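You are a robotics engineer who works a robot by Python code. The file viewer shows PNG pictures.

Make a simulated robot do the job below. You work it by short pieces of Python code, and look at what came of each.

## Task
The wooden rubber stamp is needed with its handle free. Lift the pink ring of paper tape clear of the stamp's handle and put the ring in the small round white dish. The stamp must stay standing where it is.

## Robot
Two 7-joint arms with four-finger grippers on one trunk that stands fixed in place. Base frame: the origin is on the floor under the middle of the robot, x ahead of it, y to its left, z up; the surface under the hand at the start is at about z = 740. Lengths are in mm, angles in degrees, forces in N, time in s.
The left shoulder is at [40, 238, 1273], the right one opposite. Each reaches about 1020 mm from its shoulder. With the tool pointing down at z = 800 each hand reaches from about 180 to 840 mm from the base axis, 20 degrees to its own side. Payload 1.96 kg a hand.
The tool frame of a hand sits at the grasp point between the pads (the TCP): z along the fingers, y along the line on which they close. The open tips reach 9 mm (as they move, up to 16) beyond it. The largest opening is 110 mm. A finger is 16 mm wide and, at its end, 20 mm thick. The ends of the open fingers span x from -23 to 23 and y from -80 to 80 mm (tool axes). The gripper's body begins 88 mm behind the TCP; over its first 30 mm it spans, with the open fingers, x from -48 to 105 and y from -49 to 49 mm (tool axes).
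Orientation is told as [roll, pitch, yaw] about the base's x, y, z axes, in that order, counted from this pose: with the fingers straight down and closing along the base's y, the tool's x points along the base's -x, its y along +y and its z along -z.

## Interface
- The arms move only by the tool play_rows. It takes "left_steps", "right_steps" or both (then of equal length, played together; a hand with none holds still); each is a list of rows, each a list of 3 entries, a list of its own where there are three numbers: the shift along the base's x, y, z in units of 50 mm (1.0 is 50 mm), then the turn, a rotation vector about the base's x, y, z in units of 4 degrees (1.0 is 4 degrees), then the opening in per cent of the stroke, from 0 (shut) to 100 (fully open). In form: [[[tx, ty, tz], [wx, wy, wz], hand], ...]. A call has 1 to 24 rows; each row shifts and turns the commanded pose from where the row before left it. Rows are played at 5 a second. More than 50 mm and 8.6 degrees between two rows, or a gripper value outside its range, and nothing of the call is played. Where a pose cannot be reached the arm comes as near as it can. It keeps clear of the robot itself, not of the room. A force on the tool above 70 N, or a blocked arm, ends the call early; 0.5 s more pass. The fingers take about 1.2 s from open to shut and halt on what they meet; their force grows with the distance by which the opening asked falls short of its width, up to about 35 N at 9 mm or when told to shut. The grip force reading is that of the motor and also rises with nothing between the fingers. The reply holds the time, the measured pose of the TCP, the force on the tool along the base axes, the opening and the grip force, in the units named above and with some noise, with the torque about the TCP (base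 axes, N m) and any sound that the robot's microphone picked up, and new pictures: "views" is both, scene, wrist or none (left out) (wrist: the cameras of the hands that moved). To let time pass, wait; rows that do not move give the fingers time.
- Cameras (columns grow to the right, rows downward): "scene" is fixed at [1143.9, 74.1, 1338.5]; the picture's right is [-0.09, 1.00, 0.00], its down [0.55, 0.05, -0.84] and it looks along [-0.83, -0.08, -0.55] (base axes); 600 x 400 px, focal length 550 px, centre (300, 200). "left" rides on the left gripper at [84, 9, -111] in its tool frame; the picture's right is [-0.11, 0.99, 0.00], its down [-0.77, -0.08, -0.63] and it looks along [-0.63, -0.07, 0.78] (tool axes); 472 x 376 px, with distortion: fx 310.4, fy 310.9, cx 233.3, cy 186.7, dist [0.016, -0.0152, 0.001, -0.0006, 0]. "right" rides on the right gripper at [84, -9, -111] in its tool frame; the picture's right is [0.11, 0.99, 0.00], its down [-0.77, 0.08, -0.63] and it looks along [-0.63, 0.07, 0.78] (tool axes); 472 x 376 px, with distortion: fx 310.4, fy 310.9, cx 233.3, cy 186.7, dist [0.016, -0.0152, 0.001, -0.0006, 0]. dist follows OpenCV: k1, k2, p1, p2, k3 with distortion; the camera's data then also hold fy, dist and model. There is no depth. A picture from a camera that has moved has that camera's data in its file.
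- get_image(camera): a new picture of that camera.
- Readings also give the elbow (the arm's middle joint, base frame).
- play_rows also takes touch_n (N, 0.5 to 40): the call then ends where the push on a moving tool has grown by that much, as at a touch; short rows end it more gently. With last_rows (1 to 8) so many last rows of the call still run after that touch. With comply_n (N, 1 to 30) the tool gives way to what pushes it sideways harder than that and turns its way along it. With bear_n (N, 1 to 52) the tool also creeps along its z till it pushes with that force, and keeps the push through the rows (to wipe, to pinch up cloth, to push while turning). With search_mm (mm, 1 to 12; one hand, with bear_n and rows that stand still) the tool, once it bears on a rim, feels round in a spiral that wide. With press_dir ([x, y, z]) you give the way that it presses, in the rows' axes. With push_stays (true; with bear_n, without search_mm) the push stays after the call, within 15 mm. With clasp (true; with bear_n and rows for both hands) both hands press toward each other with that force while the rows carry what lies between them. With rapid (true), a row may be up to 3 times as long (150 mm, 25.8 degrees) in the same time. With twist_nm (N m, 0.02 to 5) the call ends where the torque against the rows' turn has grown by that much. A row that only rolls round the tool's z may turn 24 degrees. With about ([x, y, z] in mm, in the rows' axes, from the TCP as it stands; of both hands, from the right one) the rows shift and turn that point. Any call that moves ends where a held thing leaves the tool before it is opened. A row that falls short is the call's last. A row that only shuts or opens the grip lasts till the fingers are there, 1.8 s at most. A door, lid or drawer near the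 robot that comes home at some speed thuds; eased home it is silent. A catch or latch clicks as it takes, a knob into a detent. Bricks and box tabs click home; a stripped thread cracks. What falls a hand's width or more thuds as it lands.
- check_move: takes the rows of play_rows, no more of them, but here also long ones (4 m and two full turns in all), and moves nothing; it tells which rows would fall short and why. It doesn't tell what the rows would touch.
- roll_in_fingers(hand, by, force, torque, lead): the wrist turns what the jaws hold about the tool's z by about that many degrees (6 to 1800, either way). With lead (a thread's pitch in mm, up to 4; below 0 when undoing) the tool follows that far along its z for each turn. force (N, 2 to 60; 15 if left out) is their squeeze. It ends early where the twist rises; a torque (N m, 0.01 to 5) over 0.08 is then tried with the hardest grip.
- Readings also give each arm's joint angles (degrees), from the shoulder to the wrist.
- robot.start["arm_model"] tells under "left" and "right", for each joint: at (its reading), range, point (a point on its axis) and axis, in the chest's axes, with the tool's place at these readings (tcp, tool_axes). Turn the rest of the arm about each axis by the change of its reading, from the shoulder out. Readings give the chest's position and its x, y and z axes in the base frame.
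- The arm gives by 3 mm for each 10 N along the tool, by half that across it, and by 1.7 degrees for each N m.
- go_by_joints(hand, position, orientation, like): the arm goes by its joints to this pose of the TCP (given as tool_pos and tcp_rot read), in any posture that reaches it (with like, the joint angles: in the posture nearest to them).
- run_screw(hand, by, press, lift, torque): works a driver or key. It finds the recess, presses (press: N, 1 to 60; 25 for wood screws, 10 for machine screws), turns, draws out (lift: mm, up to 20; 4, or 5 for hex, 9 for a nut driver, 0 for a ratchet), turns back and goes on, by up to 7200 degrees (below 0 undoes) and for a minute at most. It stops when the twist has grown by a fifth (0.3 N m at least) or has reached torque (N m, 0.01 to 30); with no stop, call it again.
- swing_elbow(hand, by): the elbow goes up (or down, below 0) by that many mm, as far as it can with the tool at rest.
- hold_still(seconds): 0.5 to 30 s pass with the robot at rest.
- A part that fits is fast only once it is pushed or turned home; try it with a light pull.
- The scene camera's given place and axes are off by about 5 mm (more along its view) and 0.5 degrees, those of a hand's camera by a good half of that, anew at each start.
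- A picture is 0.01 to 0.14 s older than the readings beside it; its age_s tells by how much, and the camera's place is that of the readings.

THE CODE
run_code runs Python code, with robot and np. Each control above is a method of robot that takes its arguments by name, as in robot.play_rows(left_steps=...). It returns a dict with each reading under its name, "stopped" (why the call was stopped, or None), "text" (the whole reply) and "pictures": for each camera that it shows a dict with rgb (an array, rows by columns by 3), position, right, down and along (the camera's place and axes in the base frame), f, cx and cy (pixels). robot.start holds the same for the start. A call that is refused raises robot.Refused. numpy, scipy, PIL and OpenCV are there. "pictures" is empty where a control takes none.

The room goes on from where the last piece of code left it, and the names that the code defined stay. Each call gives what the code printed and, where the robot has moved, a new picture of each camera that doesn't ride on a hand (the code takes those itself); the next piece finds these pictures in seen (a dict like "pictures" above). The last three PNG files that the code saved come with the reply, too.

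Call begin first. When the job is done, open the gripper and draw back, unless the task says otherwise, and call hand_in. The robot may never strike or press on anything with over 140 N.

Request:
begin()

```text
The code runs in /workdir/runs/start0.
t: 0.0
left_tool_pos: [574.8, 279.5, 986.0]
left_tcp_rot: [0.0, 0.0, 4.1]
left_wrist_force: [0.4, -0.3, -0.2]
left_wrist_torque: [-0.04, -0.02, -0.02]
left_grip_width: 110.1
left_finger_force: 0.0
left_joint angles: [67.1, 45.7, -66.0, 104.4, 120.4, -125.4, 102.3]
left_elbow: [350.5, 534.1, 1156.9]
right_tool_pos: [686.7, -198.5, 996.6]
right_tcp_rot: [0.0, 0.1, 4.0]
right_wrist_force: [0.0, -0.3, -0.2]
right_wrist_torque: [-0.02, -0.02, -0.01]
right_grip_width: 110.0
right_finger_force: 0.0
right_joint angles: [77.9, 29.7, -76.0, 79.3, 117.8, -117.8, 83.4]
right_elbow: [433.4, -431.5, 1195.2]
chest position: [-0.1, -0.7, 1273.6]
chest axes: [[1.0, 0.0, 0.0], [0.0, 1.0, 0.0], [0.0, 0.0, 1.0]]
at 0 s; pictures: scene
```

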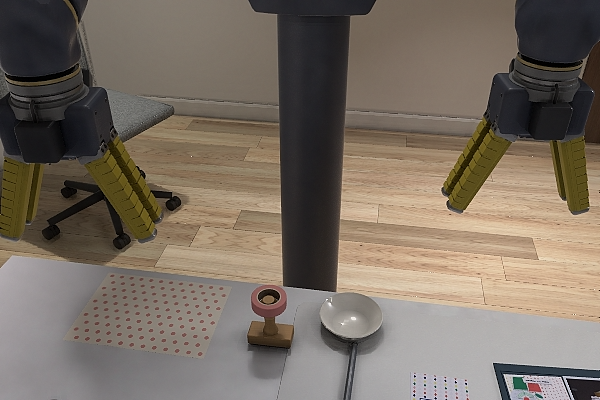

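```python
from PIL import Image
import numpy as np
print(robot.start.keys())
def save(p,name,scale=2,crop=None):
    im=Image.fromarray(p['rgb'].astype(np.uint8))
    if crop: im=im.crop(crop)
    im=im.resize((int(im.width*scale),int(im.height*scale)),Image.LANCZOS)
    im.save(name)
s=robot.get_image(camera='scene')
print(s.keys())
ps=s['pictures']['scene']
print({k:v for k,v in ps.items() if k!='rgb'})
save(ps,'s.png',5,(200,250,420,400))
for c in ['left','right']:
    r=robot.get_image(camera=c)
    p=r['pictures'][c]
    print({k:v for k,v in p.items() if k!='rgb'})
    save(p,c+'.png',2)
```

```text
dict_keys(['stopped', 'text', 't', 'left_tool_pos', 'left_tcp_rot', 'left_wrist_force', 'left_wrist_torque', 'left_grip_width', 'left_finger_force', 'left_joint angles', 'left_elbow', 'right_tool_pos', 'right_tcp_rot', 'right_wrist_force', 'right_wrist_torque', 'right_grip_width', 'right_finger_force', 'right_joint angles', 'right_elbow', 'chest position', 'chest axes', 'pictures', 'arm_model'])
dict_keys(['stopped', 'text', 'taken', 'pictures'])
{'position': array([1143.9,   74.1, 1338.5]), 'right': array([-0.0903,  0.9959,  0.    ]), 'down': array([ 0.546 ,  0.0495, -0.8363]), 'along': array([-0.8329, -0.0755, -0.5483]), 'f': 549.5, 'cx': 300.0, 'cy': 200.0, 'age_s': 0.019}
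{'position': array([ 491.8,  281.1, 1094.4]), 'right': array([ 0.036 ,  0.9994, -0.0015]), 'down': array([ 0.7754, -0.027 ,  0.6308]), 'along': array([ 0.6304, -0.024 , -0.7759]), 'f': 310.4, 'cx': 233.3, 'cy': 186.7, 'fy': 310.9, 'dist': array([ 0.016 , -0.0152,  0.001 , -0.0006,  0.    ]), 'model': 'radial', 'age_s': 0.036}
{'position': array([ 604.7, -212. , 1108.3]), 'right': array([-1.759e-01,  9.845e-01,  6.000e-04]), 'down': array([0.763 , 0.1359, 0.6319]), 'along': array([ 0.622 ,  0.1116, -0.7751]), 'f': 310.4, 'cx': 233.3, 'cy': 186.7, 'fy': 310.9, 'dist': array([ 0.016 , -0.0152,  0.001 , -0.0006,  0.    ]), 'model': 'radial', 'age_s': 0.033}
at 0 s; pictures: s.png, left.png, right.png
```

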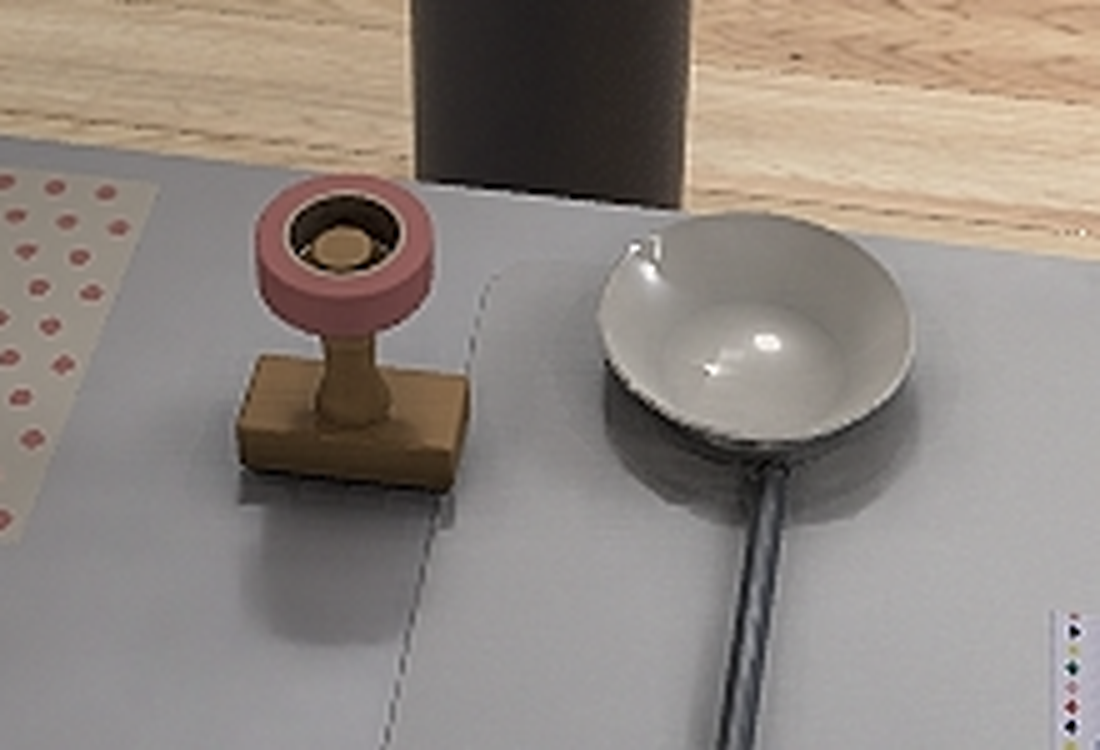

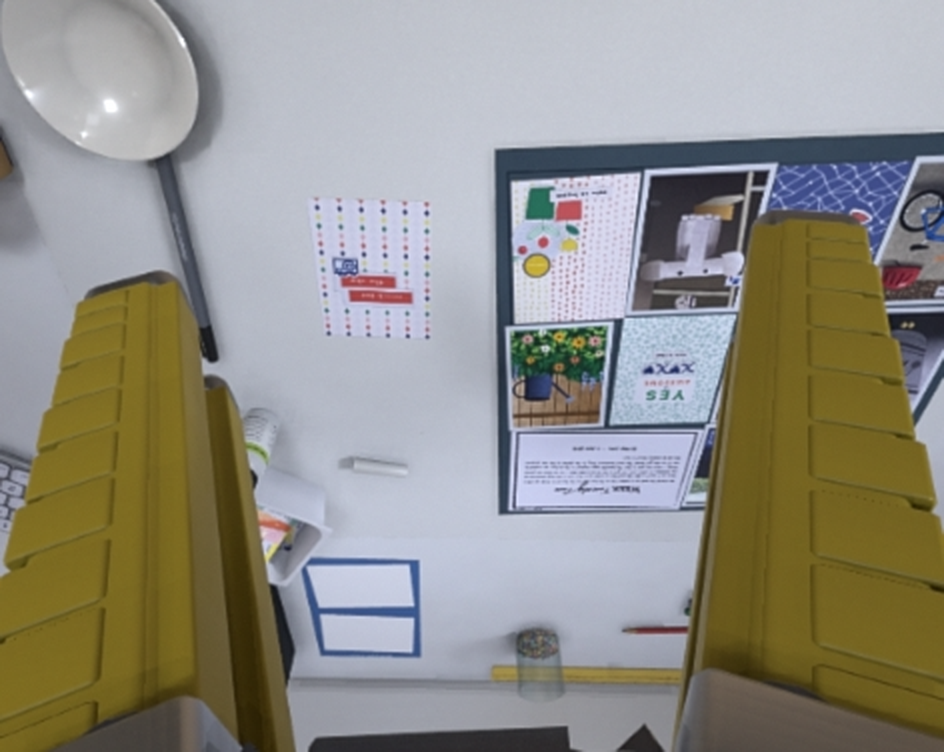

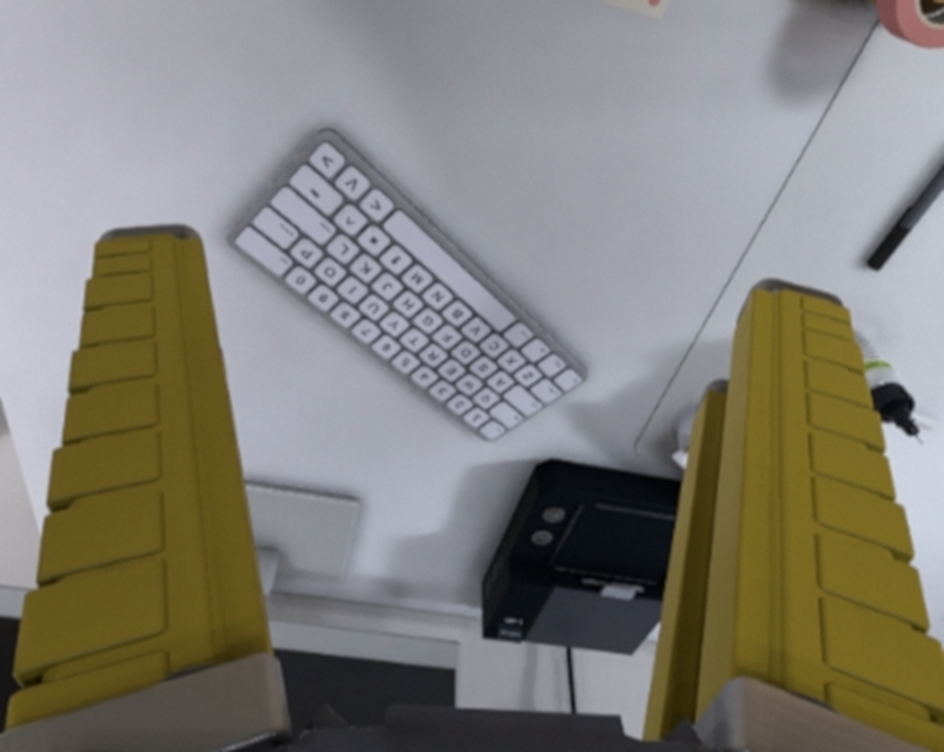

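```python
import cv2
from scipy.spatial.transform import Rotation as Rot
def ray(p,u,v):
    if 'dist' in p:
        K=np.array([[p['f'],0,p['cx']],[0,p['fy'],p['cy']],[0,0,1]])
        x,y=cv2.undistortPoints(np.array([[[u,v]]],float),K,np.array(p['dist']))[0,0]
    else:
        x,y=(u-p['cx'])/p['f'],(v-p['cy'])/p['f']
    d=x*p['right']+y*p['down']+p['along']
    return np.array(p['position']),d/np.linalg.norm(d)
def onz(p,u,v,z):
    o,d=ray(p,u,v); return o+d*(z-o[2])/d[2]
def proj(p,X):
    X=np.atleast_2d(X)-p['position']
    c=np.stack([X@p['right'],X@p['down'],X@p['along']],1)
    if 'dist' in p:
        K=np.array([[p['f'],0,p['cx']],[0,p['fy'],p['cy']],[0,0,1]])
        return cv2.projectPoints(c,np.zeros(3),np.zeros(3),K,np.array(p['dist']))[0][:,0]
    return c[:,:2]/c[:,2:]*p['f']+[p['cx'],p['cy']]
def tri(obs):
    A=np.zeros((3,3));b=np.zeros(3)
    for p,u,v in obs:
        o,d=ray(p,u,v);M=np.eye(3)-np.outer(d,d);A+=M;b+=M@o
    X=np.linalg.solve(A,b)
    return X,[np.linalg.norm(np.cross(X-ray(p,u,v)[0],ray(p,u,v)[1])) for p,u,v in obs]
S=lambda x,y:(200+x/5,250+y/5)
for n,xy in dict(bl=(241,472),br=(452,492)).items(): print(n,onz(ps,*S(*xy),740))
for z in (780,800,820,840):
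    print(z,onz(ps,*S(345,235),z),onz(ps,*S(256,240),z),onz(ps,*S(434,245),z))
for z in (740,760,770,780):
    print(z,onz(ps,*S(757,330),z),onz(ps,*S(599,320),z),onz(ps,*S(915,335),z))
print(robot.start['arm_model'])
```

```text
bl [613.31697788 -47.75058225 740.        ]
br [615.20074496  12.61472032 740.        ]
780 [556.91315473 -24.56717299 780.        ] [561.33205942 -50.11296365 780.        ] [558.71998816   1.78343883 780.        ]
800 [577.93327452 -21.03388121 800.        ] [582.19393732 -45.66487184 800.        ] [579.67540488   4.37310977 800.        ]
820 [598.95339432 -17.50058943 820.        ] [603.05581523 -41.21678004 820.        ] [600.6308216    6.96278072 820.        ]
840 [619.97351411 -13.96729765 840.        ] [623.91769314 -36.76868823 840.        ] [621.58623832   9.55245167 840.        ]
740 [544.37472551  97.30663242 740.        ] [544.50451884  49.76726427 740.        ] [542.17086644 144.52157749 740.        ]
760 [564.40898698  96.53113928 760.        ] [564.53444303  50.58038827 760.        ] [562.27877399 142.1683084  760.        ]
770 [574.42611772  96.1433927  770.        ] [574.54940512  50.98695028 770.        ] [572.33272777 140.99167386 770.        ]
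780 [584.44324845  95.75564613 780.        ] [584.56436721  51.39351228 780.        ] [582.38668155 139.81503931 780.        ]
{'left': {'at': [67.12, 45.73, -65.96, 104.44, 120.4, -125.41, 102.26], 'range': [[-66.0, 170.0], [-23.0, 147.0], [-147.0, 147.0], [2.0, 144.0], [-164.0, 164.0], [-164.0, 164.0], [-172.0, 172.0]], 'point': [[40.0, 161.1, 0.0], [40.0, 238.3, 0.0], [125.4, 333.4, -36.0], [349.7, 534.1, -116.1], [440.0, 464.3, -103.5], [574.7, 278.4, -60.3], [574.7, 278.4, -115.3]], 'axis': [[0.0, -1.0, 0.0], [0.3888, 0.0, 0.9213], [-0.6431, -0.7161, 0.2714], [-0.0863, -0.2843, -0.9548], [-0.5766, 0.7959, -0.1849], [-0.8574, 0.1234, 0.4997], [-0.0005, 0.0003, 1.0]], 'slides': [False, False, False, False, False, False, False], 'tcp': [574.8, 278.4, -288.1], 'tool_axes': [[-0.9975, -0.071, -0.0005], [-0.071, 0.9975, -0.0003], [0.0005, -0.0003, -1.0]]}, 'right': {'at': [77.91, 29.7, -75.99, 79.33, 117.84, -117.82, 83.43], 'range': [[-66.0, 170.0], [-23.0, 147.0], [-147.0, 147.0], [2.0, 144.0], [-164.0, 164.0], [-164.0, 164.0], [-172.0, 172.0]], 'point': [[40.0, -161.1, 0.0], [40.0, -238.3, 0.0], [152.8, -304.1, -24.1], [433.1, -429.6, -76.0], [531.1, -370.0, -71.8], [687.3, -197.9, -48.4], [687.3, -197.9, -103.4]], 'axis': [[0.0, -1.0, 0.0], [-0.2094, 0.0, -0.9778], [0.8494, -0.4954, -0.1819], [0.0859, -0.2103, 0.9739], [0.6689, 0.7366, 0.1], [0.8652, -0.0388, -0.5], [0.0002, 0.0001, -1.0]], 'slides': [False, False, False, False, False, False, False], 'tcp': [687.4, -197.9, -276.3], 'tool_axes': [[-0.9976, -0.0697, -0.0002], [-0.0697, 0.9976, 0.0001], [0.0002, 0.0001, -1.0]]}}
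at 0 s; pictures: none, as the robot has not moved
```

```python
R0=np.diag([-1.,1,-1])
def Rm(rpy): return Rot.from_euler('xyz',rpy,degrees=True).as_matrix()
state=dict(robot.start)
grip={'left':100,'right':100}
def upd(r):
    for k,v in r.items():
        if k not in('pictures',): state[k]=v
    return r
def show(r,h):
    print('t',r.get('t'),'stop',r['stopped'],*[ (k.replace(h+'_',''),np.round(r[k],2).tolist()) for k in r if k.startswith(h) and 'angles' not in k])
def mkrows(h,pos,rpy=None,g=None,step=30,astep=6,ease=True):
    p0=np.array(state[h+'_tool_pos'],float);r0=Rm(state[h+'_tcp_rot'])
    d=np.array(pos,float)-p0
    w=np.zeros(3) if rpy is None else Rot.from_matrix(Rm(rpy)@r0.T).as_rotvec(degrees=True)
    n=int(max(1,np.ceil(np.linalg.norm(d)/step),np.ceil(np.linalg.norm(w)/astep)))
    g=grip[h] if g is None else g
    return [[(d/n/50).tolist(),(w/n/4).tolist(),g] for i in range(n)]
def goto(h,pos,rpy=None,g=None,step=30,astep=6,views=None,**kw):
    rows=mkrows(h,pos,rpy,g,step,astep)
    if g is not None: grip[h]=g
    while rows:
        a=dict(kw);a[h+'_steps']=rows[:24];rows=rows[24:]
        if views and not rows:a['views']=views
        r=upd(robot.play_rows(**a))
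        if r['stopped']: break
    show(r,h)
    return r
def pic(c,name=None,scale=2,crop=None):
    p=robot.get_image(camera=c)['pictures'][c]
    if name: save(p,name,scale,crop)
    return p
print(robot.check_move(right_steps=mkrows('right',[520,-20,940],[0,0,0]))['text'])
r=goto('right',[520,-20,940],[0,0,0])
robot.hold_still(seconds=0.5)
p1=pic('right','r1.png',2.5)
```

```text
every row is in reach
t 2.3 stop None ('tool_pos', [521.0, -20.3, 939.1]) ('tcp_rot', [-0.2, -0.5, -0.1]) ('wrist_force', [0.3, -0.3, 0.7]) ('wrist_torque', [0.01, 0.02, 0.0]) ('grip_width', 110.0) ('finger_force', 0.2) ('elbow', [456.0, -356.2, 1168.6]) ("right joints allow a turn about the tool's z of", [60.0, -310.0])
at 3 s; pictures: scene, r1.png
```

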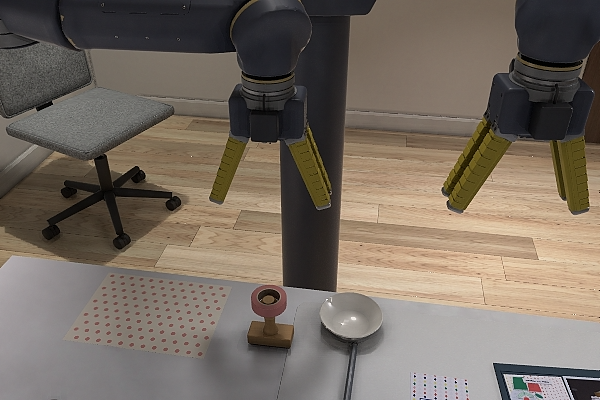

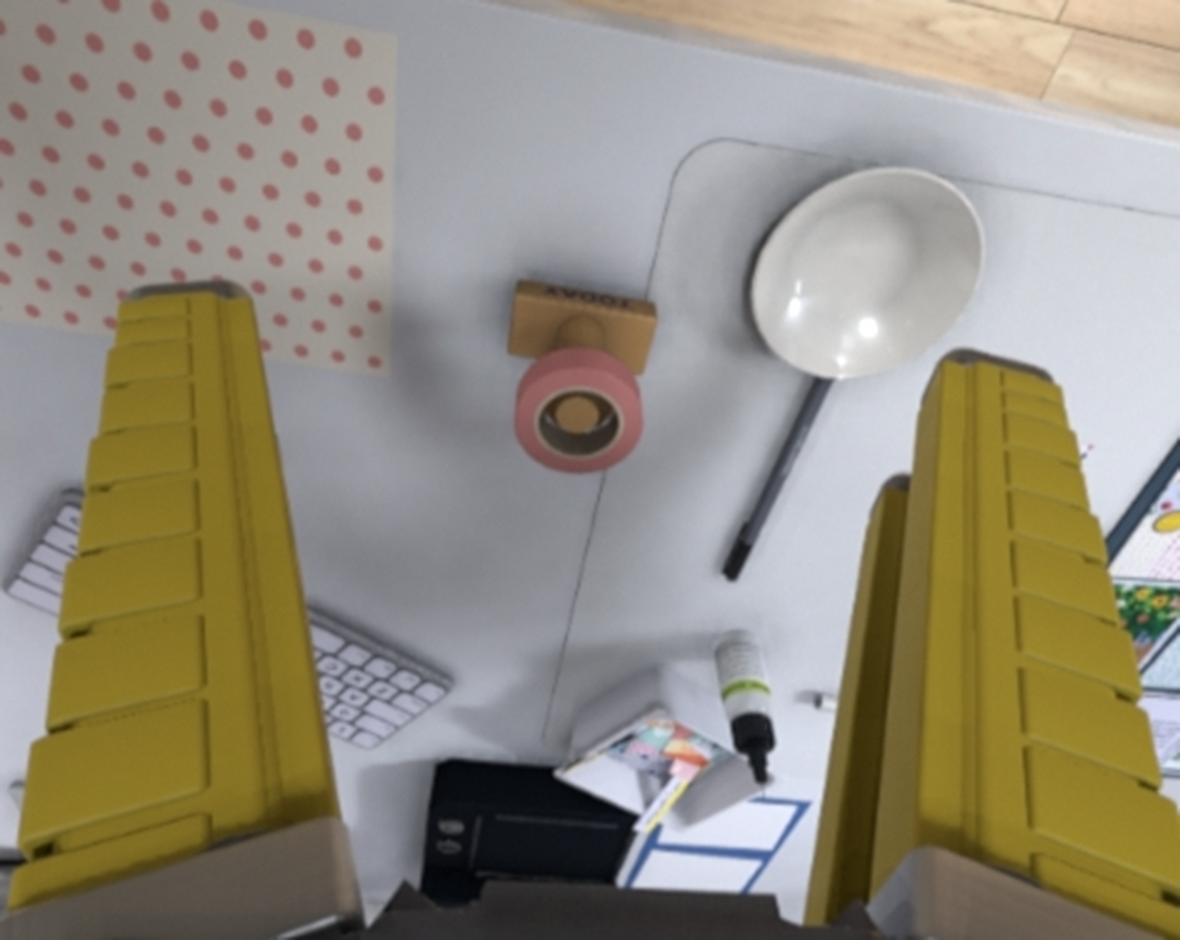

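```python
save(p1,'a.png',8,(190,100,280,200))
r=goto('right',[555,-18,880],[0,0,0])
robot.hold_still(seconds=0.5)
p2=pic('right','r2.png',2.5)
save(p2,'b.png',6,(160,60,310,230))
```

```text
t 3.9 stop None ('tool_pos', [555.5, -17.2, 880.4]) ('tcp_rot', [0.3, 0.7, 0.1]) ('wrist_force', [-0.9, 0.2, 0.0]) ('wrist_torque', [-0.05, -0.02, 0.0]) ('grip_width', 110.0) ('finger_force', 0.2) ('elbow', [442.2, -345.5, 1122.0]) ("right joints allow a turn about the tool's z of", [60.0, -300.0])
at 4 s; pictures: scene, a.png, r2.png, b.png
```

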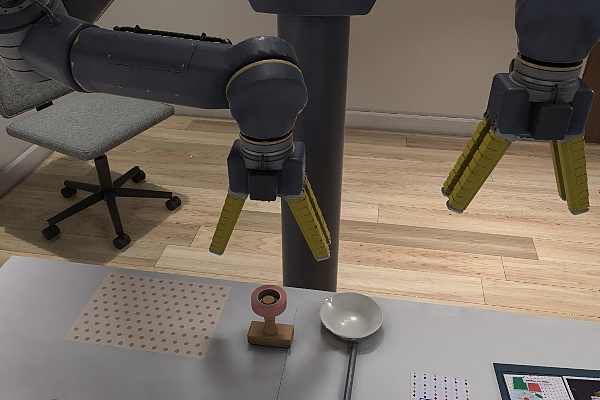

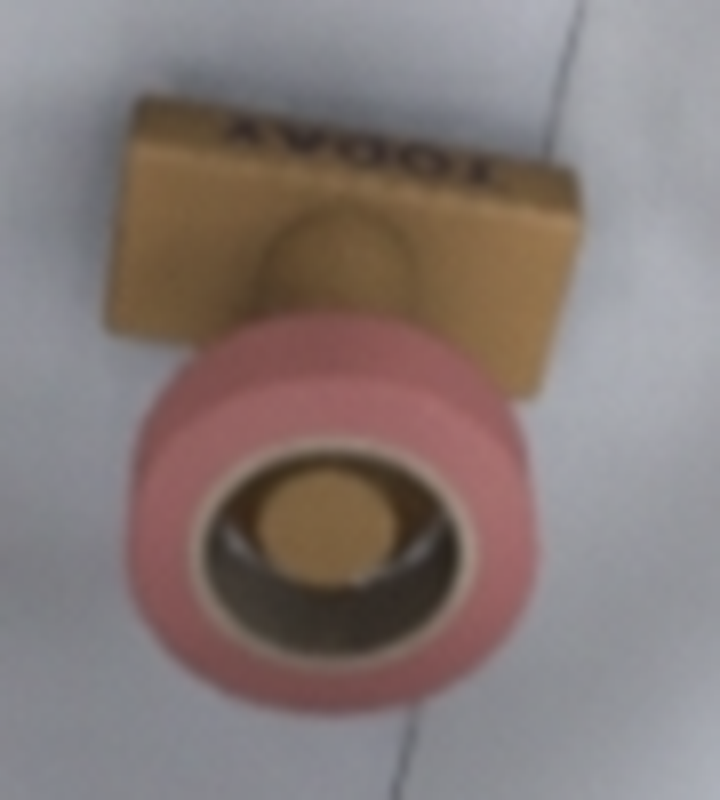

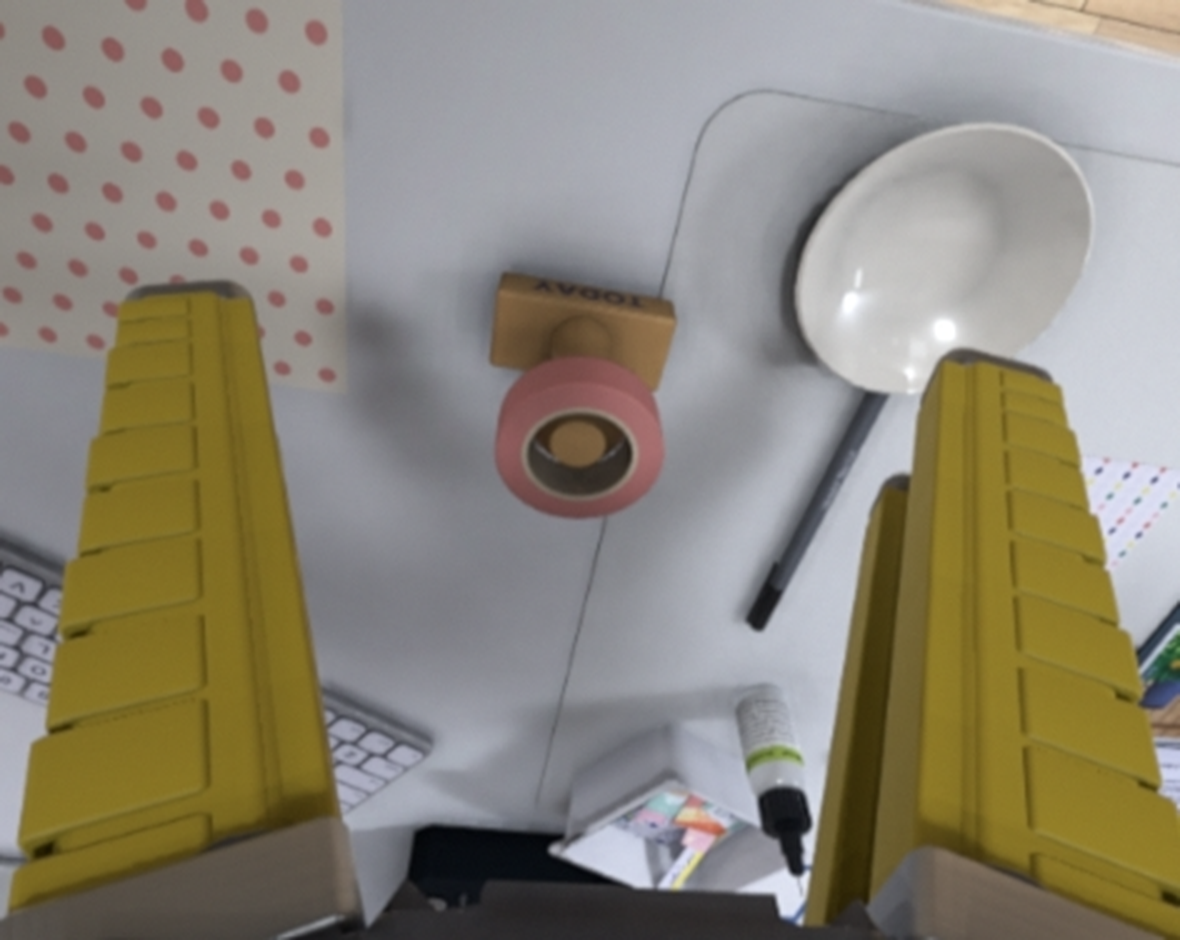

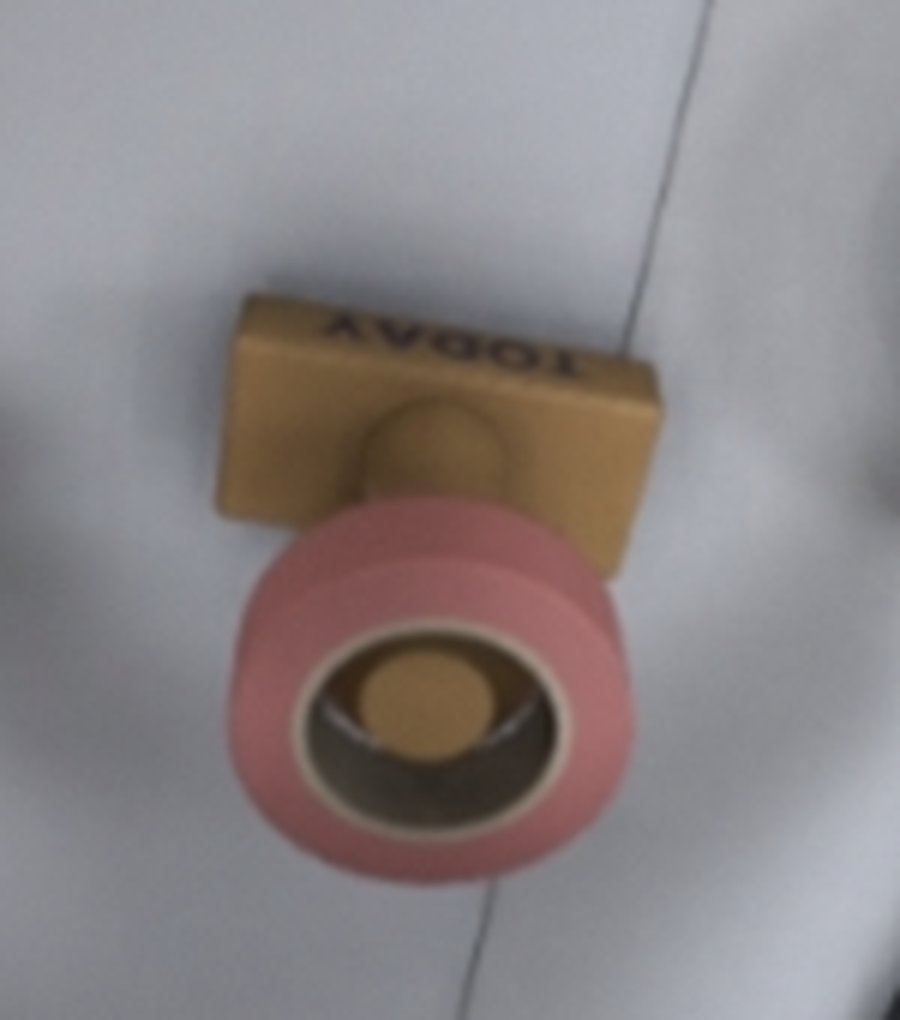

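```python
r=goto('right',[470,-18,840],[0,0,0])
robot.hold_still(seconds=0.5)
p3=pic('right')
save(p3,'b.png',6,(160,160,310,330))
r=goto('right',[500,-18,900],[0,0,0])
r=goto('right',[630,-18,900],[0,0,0])
robot.hold_still(seconds=0.5)
p4=pic('right')
save(p4,'c.png',6,(160,0,310,170))
save(p3,'a.png',2.5)
```

```text
t 5.6 stop None ('tool_pos', [468.0, -18.5, 839.8]) ('tcp_rot', [-0.3, -0.3, -0.1]) ('wrist_force', [-0.5, 0.2, 0.3]) ('wrist_torque', [0.03, 0.0, -0.01]) ('grip_width', 110.0) ('finger_force', 0.1) ('elbow', [424.9, -358.8, 1092.7]) ("right joints allow a turn about the tool's z of", [50.0, -300.0])
t 7.1 stop None ('tool_pos', [502.0, -16.8, 900.9]) ('tcp_rot', [0.3, -0.1, 0.0]) ('wrist_force', [0.7, 0.1, -0.1]) ('wrist_torque', [0.0, 0.02, 0.0]) ('grip_width', 110.0) ('finger_force', 0.1) ('elbow', [447.0, -356.1, 1137.8]) ("right joints allow a turn about the tool's z of", [50.0, -310.0])
t 8.6 stop None ('tool_pos', [630.0, -18.5, 899.0]) ('tcp_rot', [0.2, 0.2, 0.0]) ('wrist_force', [0.5, 0.0, -0.6]) ('wrist_torque', [0.01, -0.03, 0.01]) ('grip_width', 110.0) ('finger_force', 0.1) ('elbow', [457.5, -319.0, 1138.5]) ("right joints allow a turn about the tool's z of", [80.0, -280.0])
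at 9 s; pictures: scene, b.png, c.png, a.png
```

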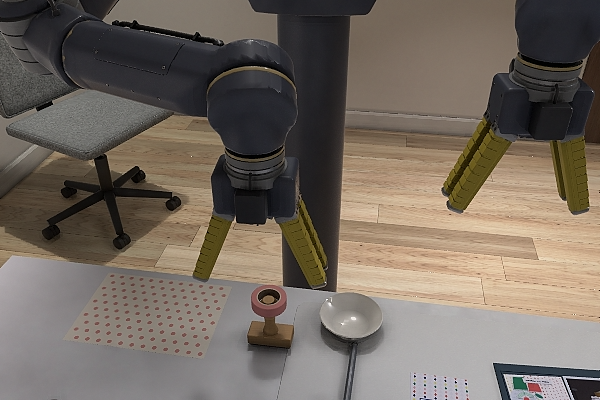

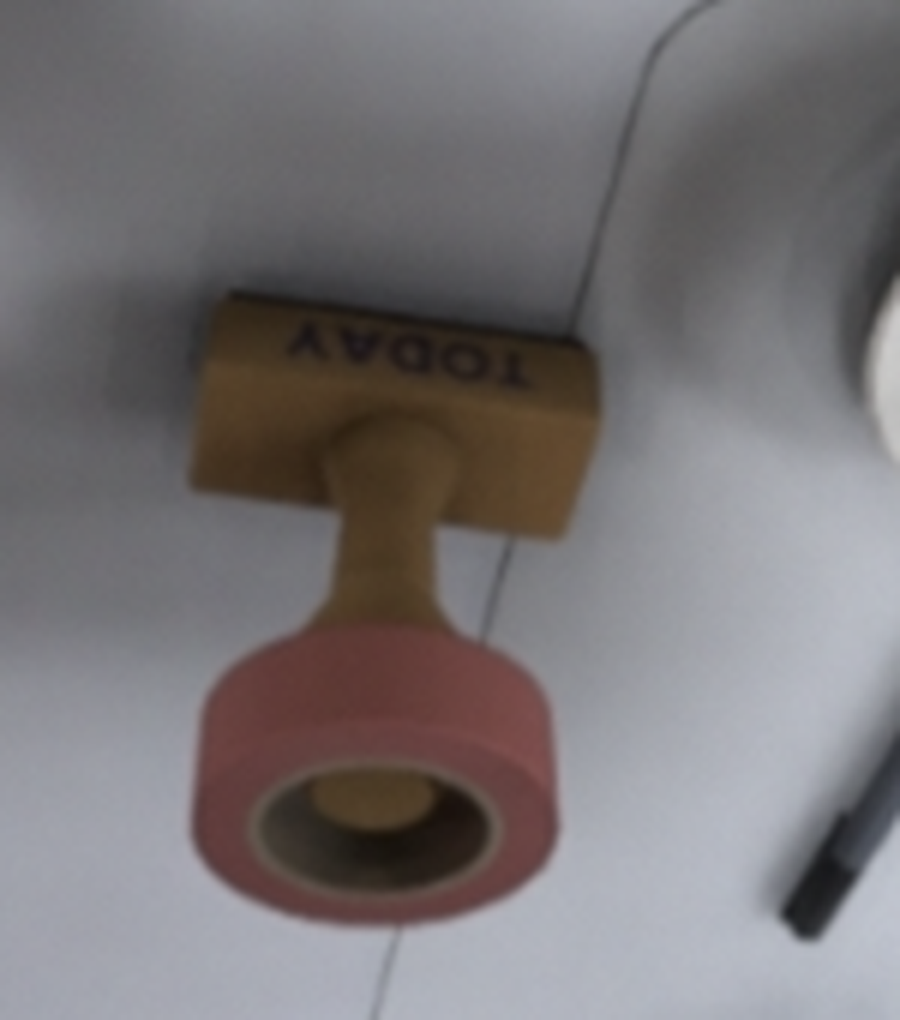

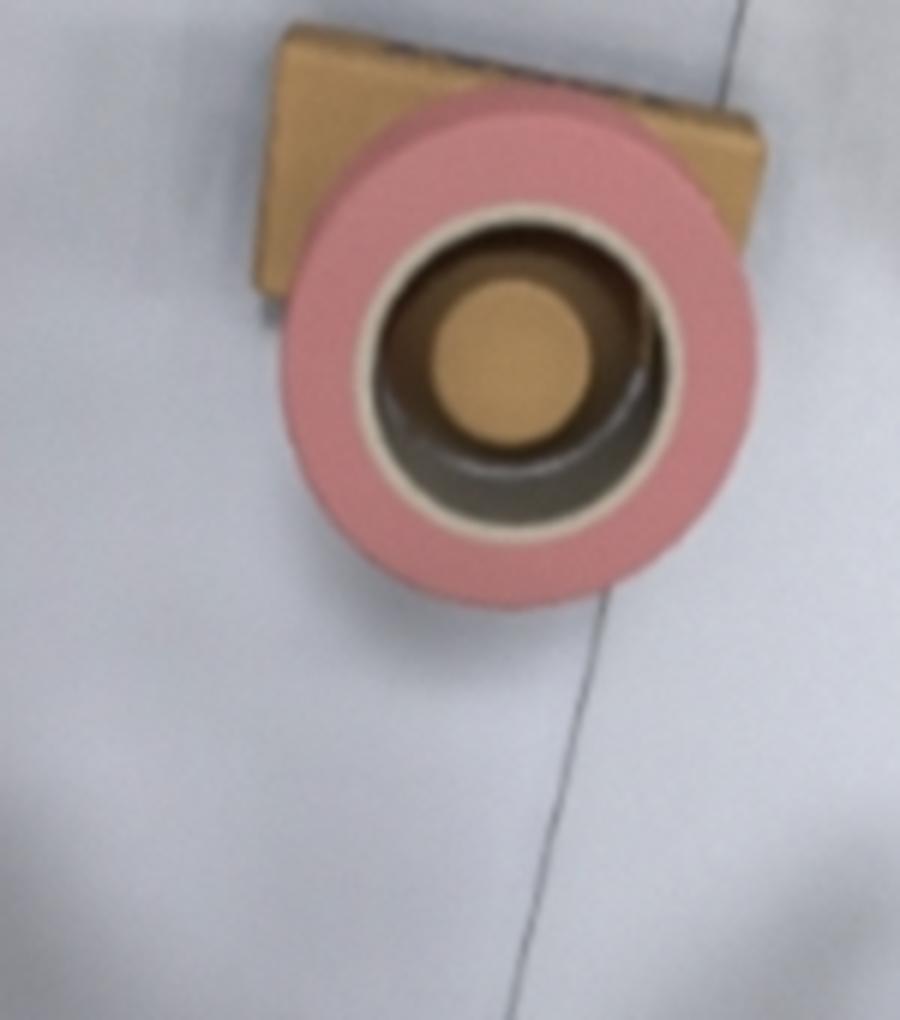

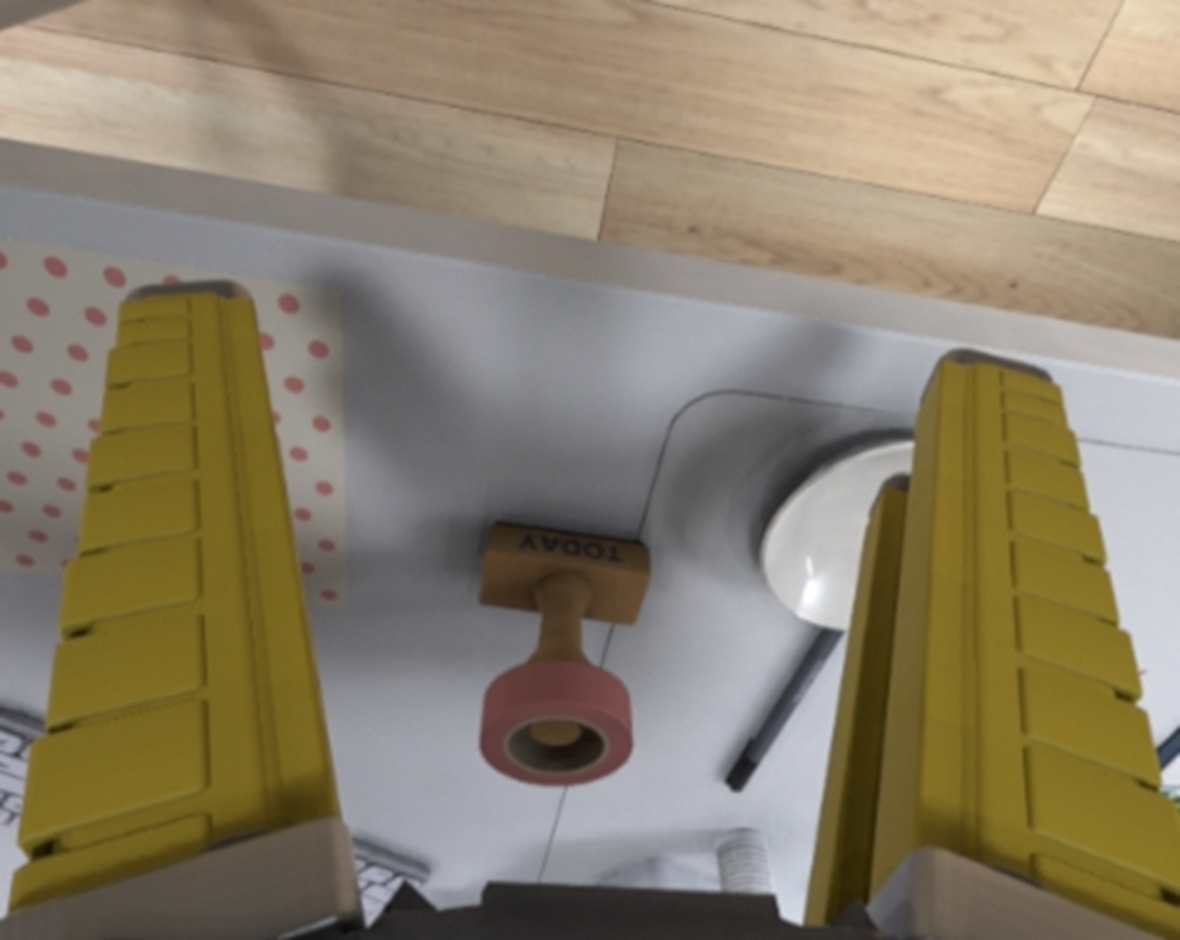

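```python
def C(p,off,sc,x,y): return (p,off[0]+x/sc-0.5,off[1]+y/sc-0.5)
v1=lambda x,y:C(p1,(190,100),8,x,y)
v2=lambda x,y:C(p2,(160,60),6,x,y)
v3=lambda x,y:C(p3,(160,160),6,x,y)
v4=lambda x,y:C(p4,(160,0),6,x,y)
vs=lambda x,y:(ps,200+x/5,250+y/5)
print('hole',tri([v1(333,553),v2(432,730),v3(375,829),v4(519,374)]))
print('hole+s',tri([v1(333,553),v2(432,730),v3(375,829),v4(519,374),vs(345,234)]))
print('knob top',tri([v1(328,527),v2(427,706),v3(373,795),v4(511,363)]))
print('base corner top near -y',tri([v1(133,135),v2(238,335),v3(208,362),v4(283,45)]))
print('base corner top near +y',tri([v1(583,215),v2(662,412),v3(600,415),v4(765,148)]))
print('base corner top far -y',tri([v1(106,332),v2(217,514),v3(191,488),v4(254,292)]))
Xc,_=tri([v1(333,553),v2(432,730),v3(375,829),v4(519,374)])
for v,pts in ((v2,[(228,722),(635,735),(425,885),(440,557)]),(v3,[(192,822),(560,825),(375,926),(380,720)]),(v4,[(281,375),(758,355),(510,609),(535,112)])):
    P=np.array([onz(*v(*q),Xc[2]) for q in pts]);print(np.round(P,1).tolist(),np.linalg.norm(P[:,:2]-Xc[:2],axis=1))
# ring's lower edge
for v,q in ((v2,(440,495)),(v3,(385,625)),(v4,(540,85))):
    o,d=ray(*v(*q)); t=(Xc[0]-23.5-o[0])/d[0]; print(o+t*d)
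# dish rim
f1=lambda x,y:C(p1,(0,0),2.5,x,y)
f2=lambda x,y:C(p2,(0,0),2.5,x,y)
rim=[f1(*q) for q in [(752,290),(775,228),(830,183),(900,167),(960,190),(985,248),(965,305),(910,358),(840,378),(780,355)]]+[f2(*q) for q in [(796,290),(820,215),(890,152),(985,123),(1060,148),(1095,215),(1075,285),(900,393),(830,370)]]
rims=[vs(*q) for q in [(599,320),(640,250),(755,212),(860,245),(915,335),(870,410),(770,445),(660,410)]]
from scipy.optimize import least_squares
def res(x,obs): return [np.linalg.norm(onz(*o,x[2])[:2]-x[:2])-x[3] for o in obs]
for ob in (rim,rim+rims):
    s=least_squares(res,[570,96,770,45],args=(ob,));print(s.x,np.round(s.fun,1))
```

```text
hole (array([604.15406118, -13.00833571, 818.43546358]), [np.float64(0.5690088794578397), np.float64(0.6148798489539014), np.float64(0.6365326379911678), np.float64(1.4272428280518423)])
hole+s (array([601.69900657, -14.02231608, 821.79919169]), [np.float64(1.1895513447760684), np.float64(1.3028335624034661), np.float64(2.3684595424903616), np.float64(1.1190723794927062), np.float64(3.197765023266427)])
knob top (array([604.6199719 , -13.53594311, 813.15333876]), [np.float64(0.3126059762938566), np.float64(0.602357706799276), np.float64(0.7046826589568224), np.float64(1.4185273404627579)])
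base corner top near -y (array([588.65334348, -41.64587689, 752.2195692 ]), [np.float64(0.4376105653397244), np.float64(0.4962431996282998), np.float64(0.4240922107524439), np.float64(1.2016946775663262)])
base corner top near +y (array([593.62673797,  18.9458751 , 752.36234092]), [np.float64(0.34303656655144316), np.float64(1.0227786643590104), np.float64(0.37257268680645694), np.float64(1.388509277501411)])
base corner top far -y (array([617.53583626, -43.70437682, 752.74236277]), [np.float64(0.5769028969290794), np.float64(0.5732198088080643), np.float64(0.697307322903769), np.float64(1.4253628583667672)])
[[605.8, -36.4, 818.4], [602.8, 11.5, 818.4], [629.1, -10.8, 818.4], [580.6, -14.1, 818.4]] [23.46830376 24.5758029  25.06108141 23.58466421]
[[604.5, -36.0, 818.4], [599.8, 11.0, 818.4], [627.5, -10.5, 818.4], [579.6, -13.9, 818.4]] [22.99329647 24.43581003 23.45843651 24.55298876]
[[606.3, -37.9, 818.4], [599.3, 8.9, 818.4], [628.2, -12.0, 818.4], [580.5, -16.0, 818.4]] [25.03167735 22.45609862 24.03396848 23.88841882]
[580.65406118 -13.99335339 804.98566298]
[580.65406118 -13.64987639 803.77355482]
[580.65406118 -14.91376725 804.27877083]
[563.24439756  97.43278689 763.10553404  44.8182118 ] [-0.   0.3 -0.   0.1  0.3  0.5 -0.8 -0.4  0.5 -0.6 -0.1  0.4 -0.6 -0.3
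 -0.3  0.6 -0.2  0.3  0.2]
[563.58553769  97.39044641 762.55266217  45.13307371] [-0.6 -0.1 -0.3 -0.1  0.3  0.6 -0.7 -0.5  0.2 -1.1 -0.7 -0.1 -0.9 -0.5
 -0.3  0.8 -0.  -0.  -0.3  1.7 -0.2  1.2  0.3 -0.6 -1.   1.9  0.9]
at 9 s; pictures: none, as the robot has not moved
```

```python
r=goto('right',[560,60,890],[0,0,0],g=43)
r=upd(robot.hold_still(seconds=1.0));show(r,'right')
p5=pic('right','a.png',2.5)
s5=pic('scene','b.png',5,(250,150,420,350))
print(proj(p5,state['right_tool_pos']),proj(s5,state['right_tool_pos']))
```

```text
t 10.4 stop None ('tool_pos', [559.2, 60.5, 890.6]) ('tcp_rot', [-0.3, -0.2, 0.0]) ('wrist_force', [-0.7, 0.4, -0.2]) ('wrist_torque', [0.01, 0.0, 0.0]) ('grip_width', 48.5) ('finger_force', 3.8) ('elbow', [458.3, -272.9, 1132.4]) ("right joints allow a turn about the tool's z of", [60.0, -300.0])
t 11.4 stop None ('tool_pos', [559.3, 60.2, 890.5]) ('tcp_rot', [-0.2, -0.2, 0.0]) ('wrist_force', [-0.5, -0.6, 0.4]) ('mean force', [-0.14, 0.2, 0.07]) ('wrist_torque', [0.0, 0.0, 0.0]) ('grip_width', 48.5) ('finger_force', 3.7) ('elbow', [460.7, -271.0, 1131.2])
[[236.19458155 174.46071799]] [[329.17256761 241.03472232]]
at 11 s; pictures: scene, a.png, b.png
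```

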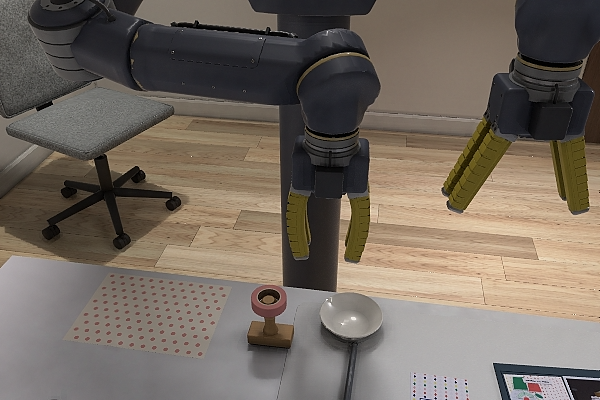

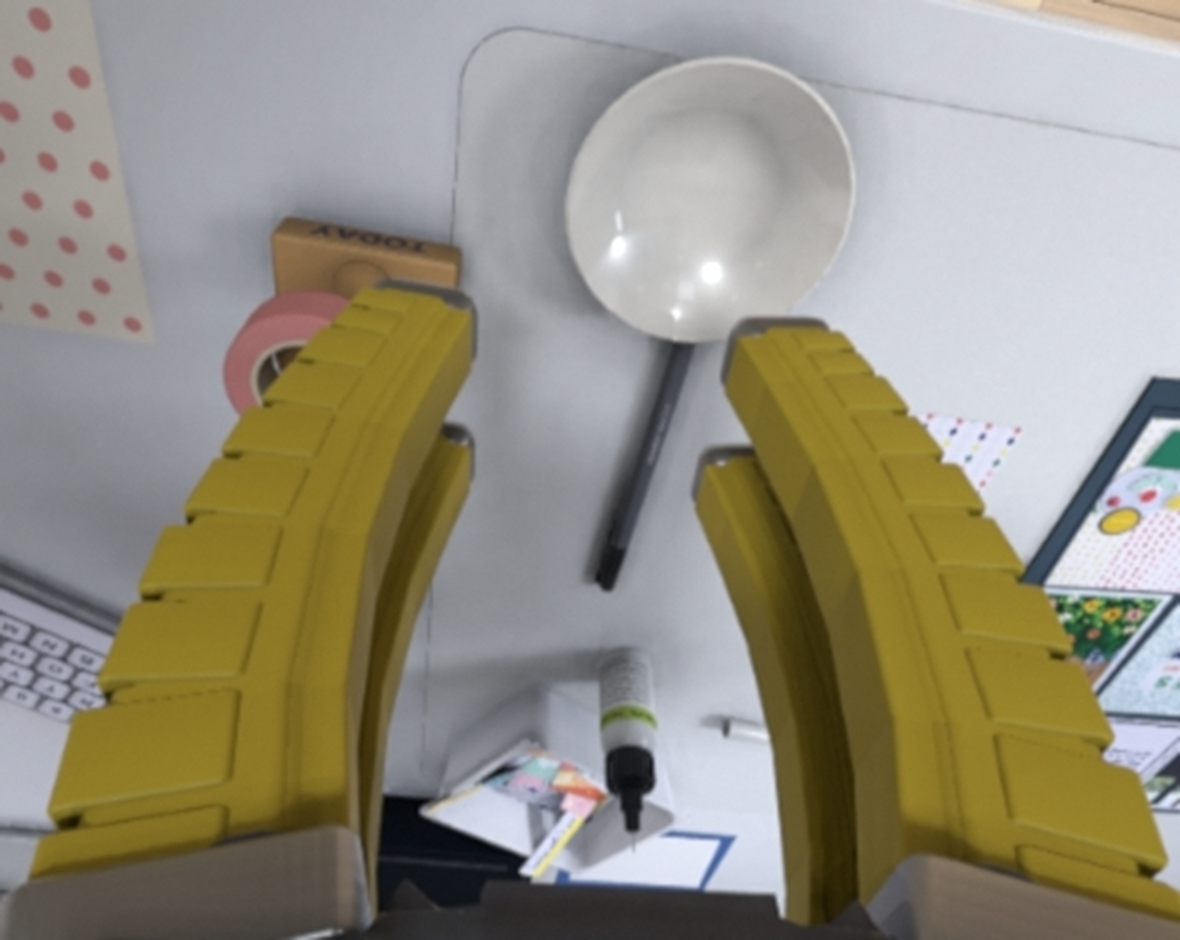

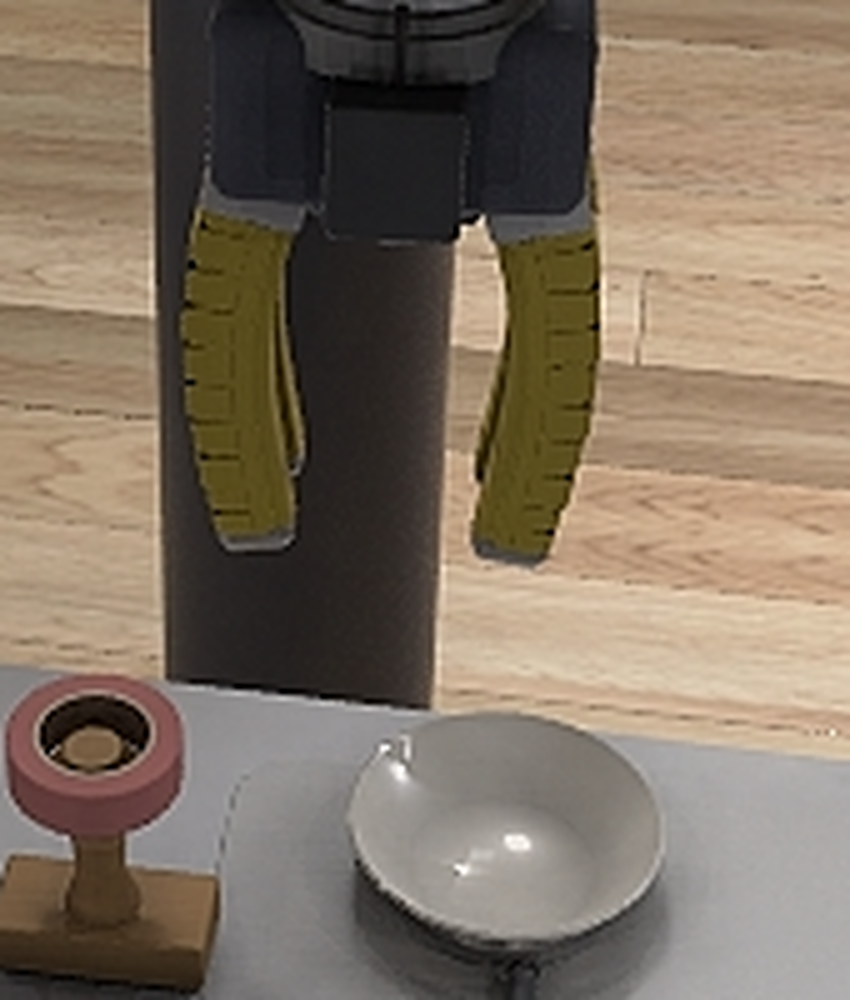

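```python
def tool(h,st=None):
    st=st or state
    return np.array(st[h+'_tool_pos']),Rm(st[h+'_tcp_rot'])@R0
T,Rt=tool('right')
f5=lambda x,y:C(p5,(0,0),2.5,x,y)
def onx(obs,xt,T=T,Rt=Rt):
    o,d=ray(*obs);o=Rt.T@(o-T);d=Rt.T@d
    return o+d*(xt-o[0])/d[0]
for q in [(378,280),(468,296),(738,320),(822,320)]: print(np.round(onx(f5(*q),23),1))
for q in [(465,427),(705,449)]: print(np.round(onx(f5(*q),-7),1))
save(p5,'a.png',8,(130,90,350,220))
f3=lambda x,y:C(p3,(0,0),2.5,x,y)
print('corner dot',tri([f1(375,361),f2(327,375),f3(329,595),f5(133,324)]))
print('pen end',tri([f1(731,578),f2(757,628),f3(735,789),f5(605,587)]))
rim5=[f5(*q) for q in [(566,210),(600,120),(660,70),(730,56),(810,90),(856,180),(830,265),(690,343),(610,310)]]
for ob in (rim+rim5,):
    s=least_squares(res,[570,96,770,45],args=(ob,));print(s.x,np.round(s.fun,1))
for q in [(628,185),(783,180),(710,110),(700,240)]: print(onz(*f5(*q),740))
```

```text
[ 23.  -38.    7.3]
[ 23.  -23.    4.8]
[23.  22.3  5.6]
[23.  37.6  8.7]
[ -7.  -23.7   9.3]
[-7.  23.3  8.9]
corner dot (array([ 639.67857002, -106.84615433,  735.32325731]), [np.float64(0.23598366908917076), np.float64(0.10909863866335207), np.float64(0.4902571816411065), np.float64(0.6771485784299074)])
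pen end (array([759.30716901,  90.78809375, 743.20821648]), [np.float64(0.038990953971066486), np.float64(0.6665174962692996), np.float64(0.7251087946262358), np.float64(0.7227319475770626)])
[564.49772271  98.61414759 760.67018737  45.23988433] [ 0.   0.5  0.1  0.2  0.4  0.4 -1.  -0.6  0.3 -0.7 -0.2  0.4 -0.4 -0.
  0.1  0.9  0.   0.1 -0.  -0.  -0.5 -0.  -0.2 -1.   0.2 -0.2  1.1  0.1]
[565.1026794   73.70675018 740.        ]
[557.88257403 124.93363367 740.        ]
[539.00411407  96.14013177 740.        ]
[581.3468129  101.57322231 740.        ]
at 11 s; pictures: a.png
```

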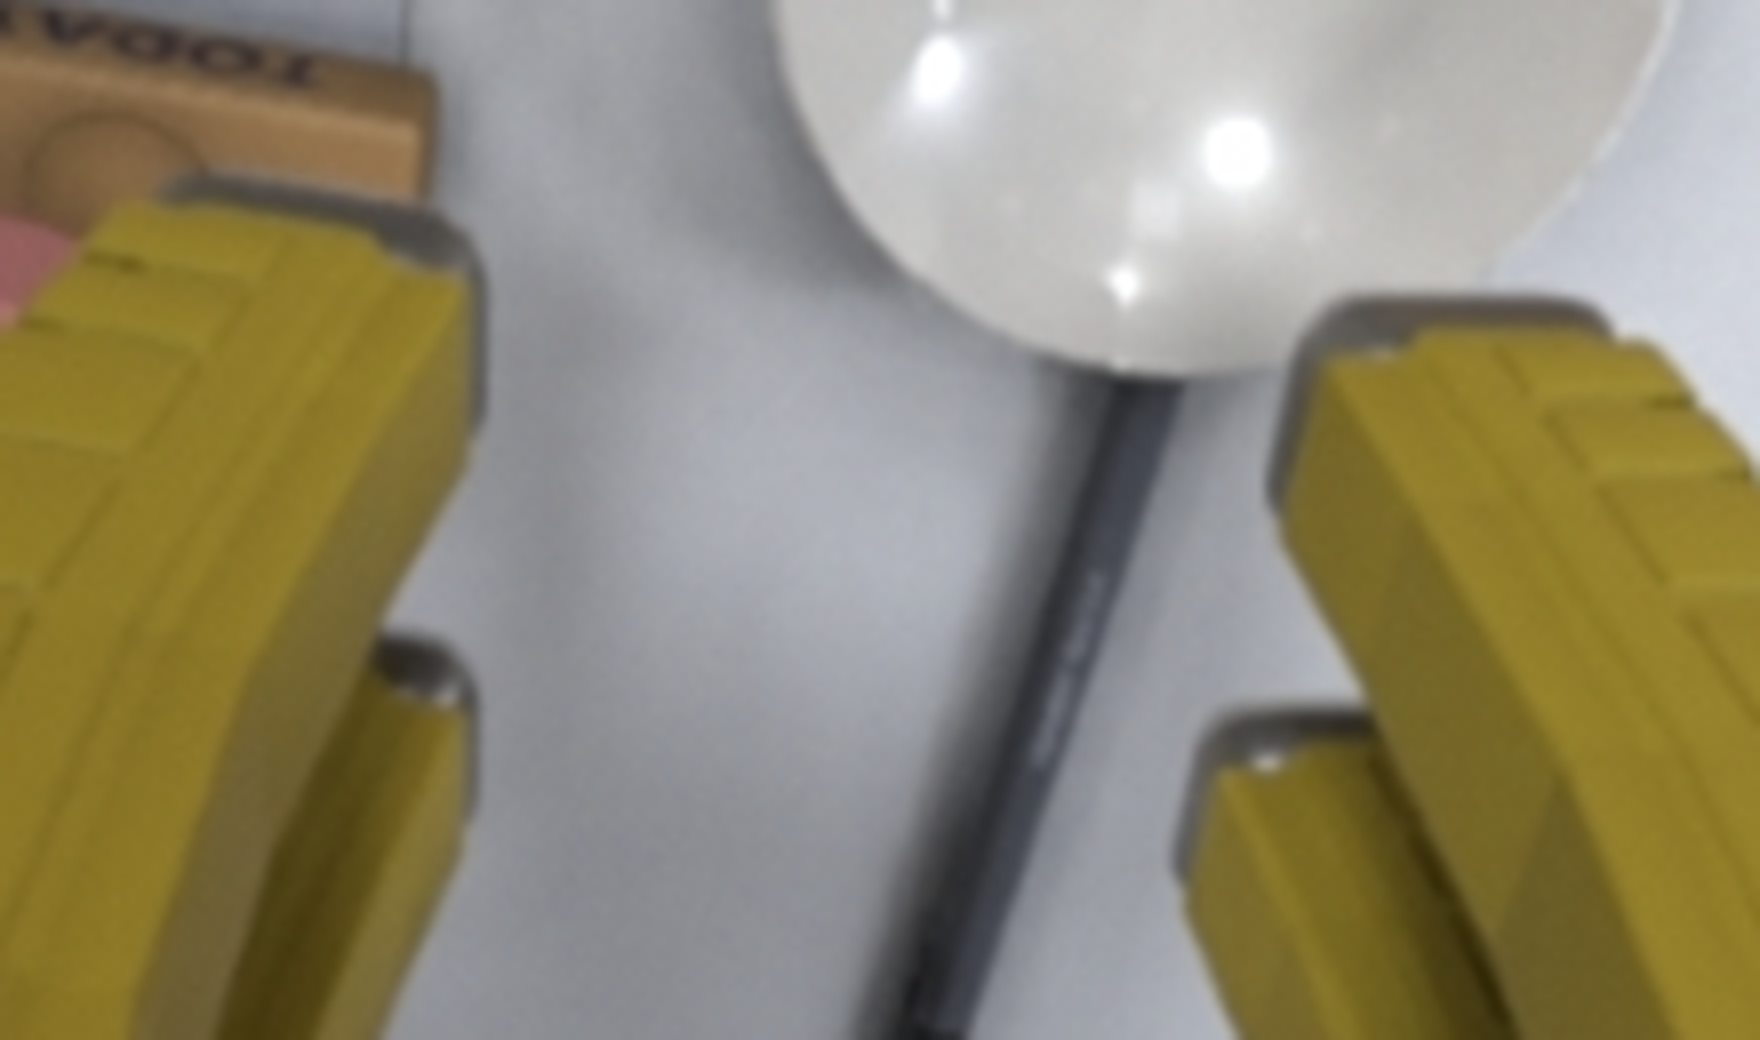

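```python
Rl=Rot.from_euler('x',-32,degrees=True).as_matrix()@Rm([0,0,-90])
rpyL=Rot.from_matrix(Rl).as_euler('xyz',degrees=True);print(rpyL, (Rl@R0).round(2))
rows=mkrows('left',[600,230,900],rpyL,astep=7);print(len(rows))
print(robot.check_move(left_steps=rows)['text'])
```

```text
[-1.27222187e-14 -3.20000000e+01 -9.00000000e+01] [[-0.    1.    0.  ]
 [ 0.85  0.   -0.53]
 [-0.53 -0.   -0.85]]
15
every row is in reach
at 11 s; pictures: scene
```

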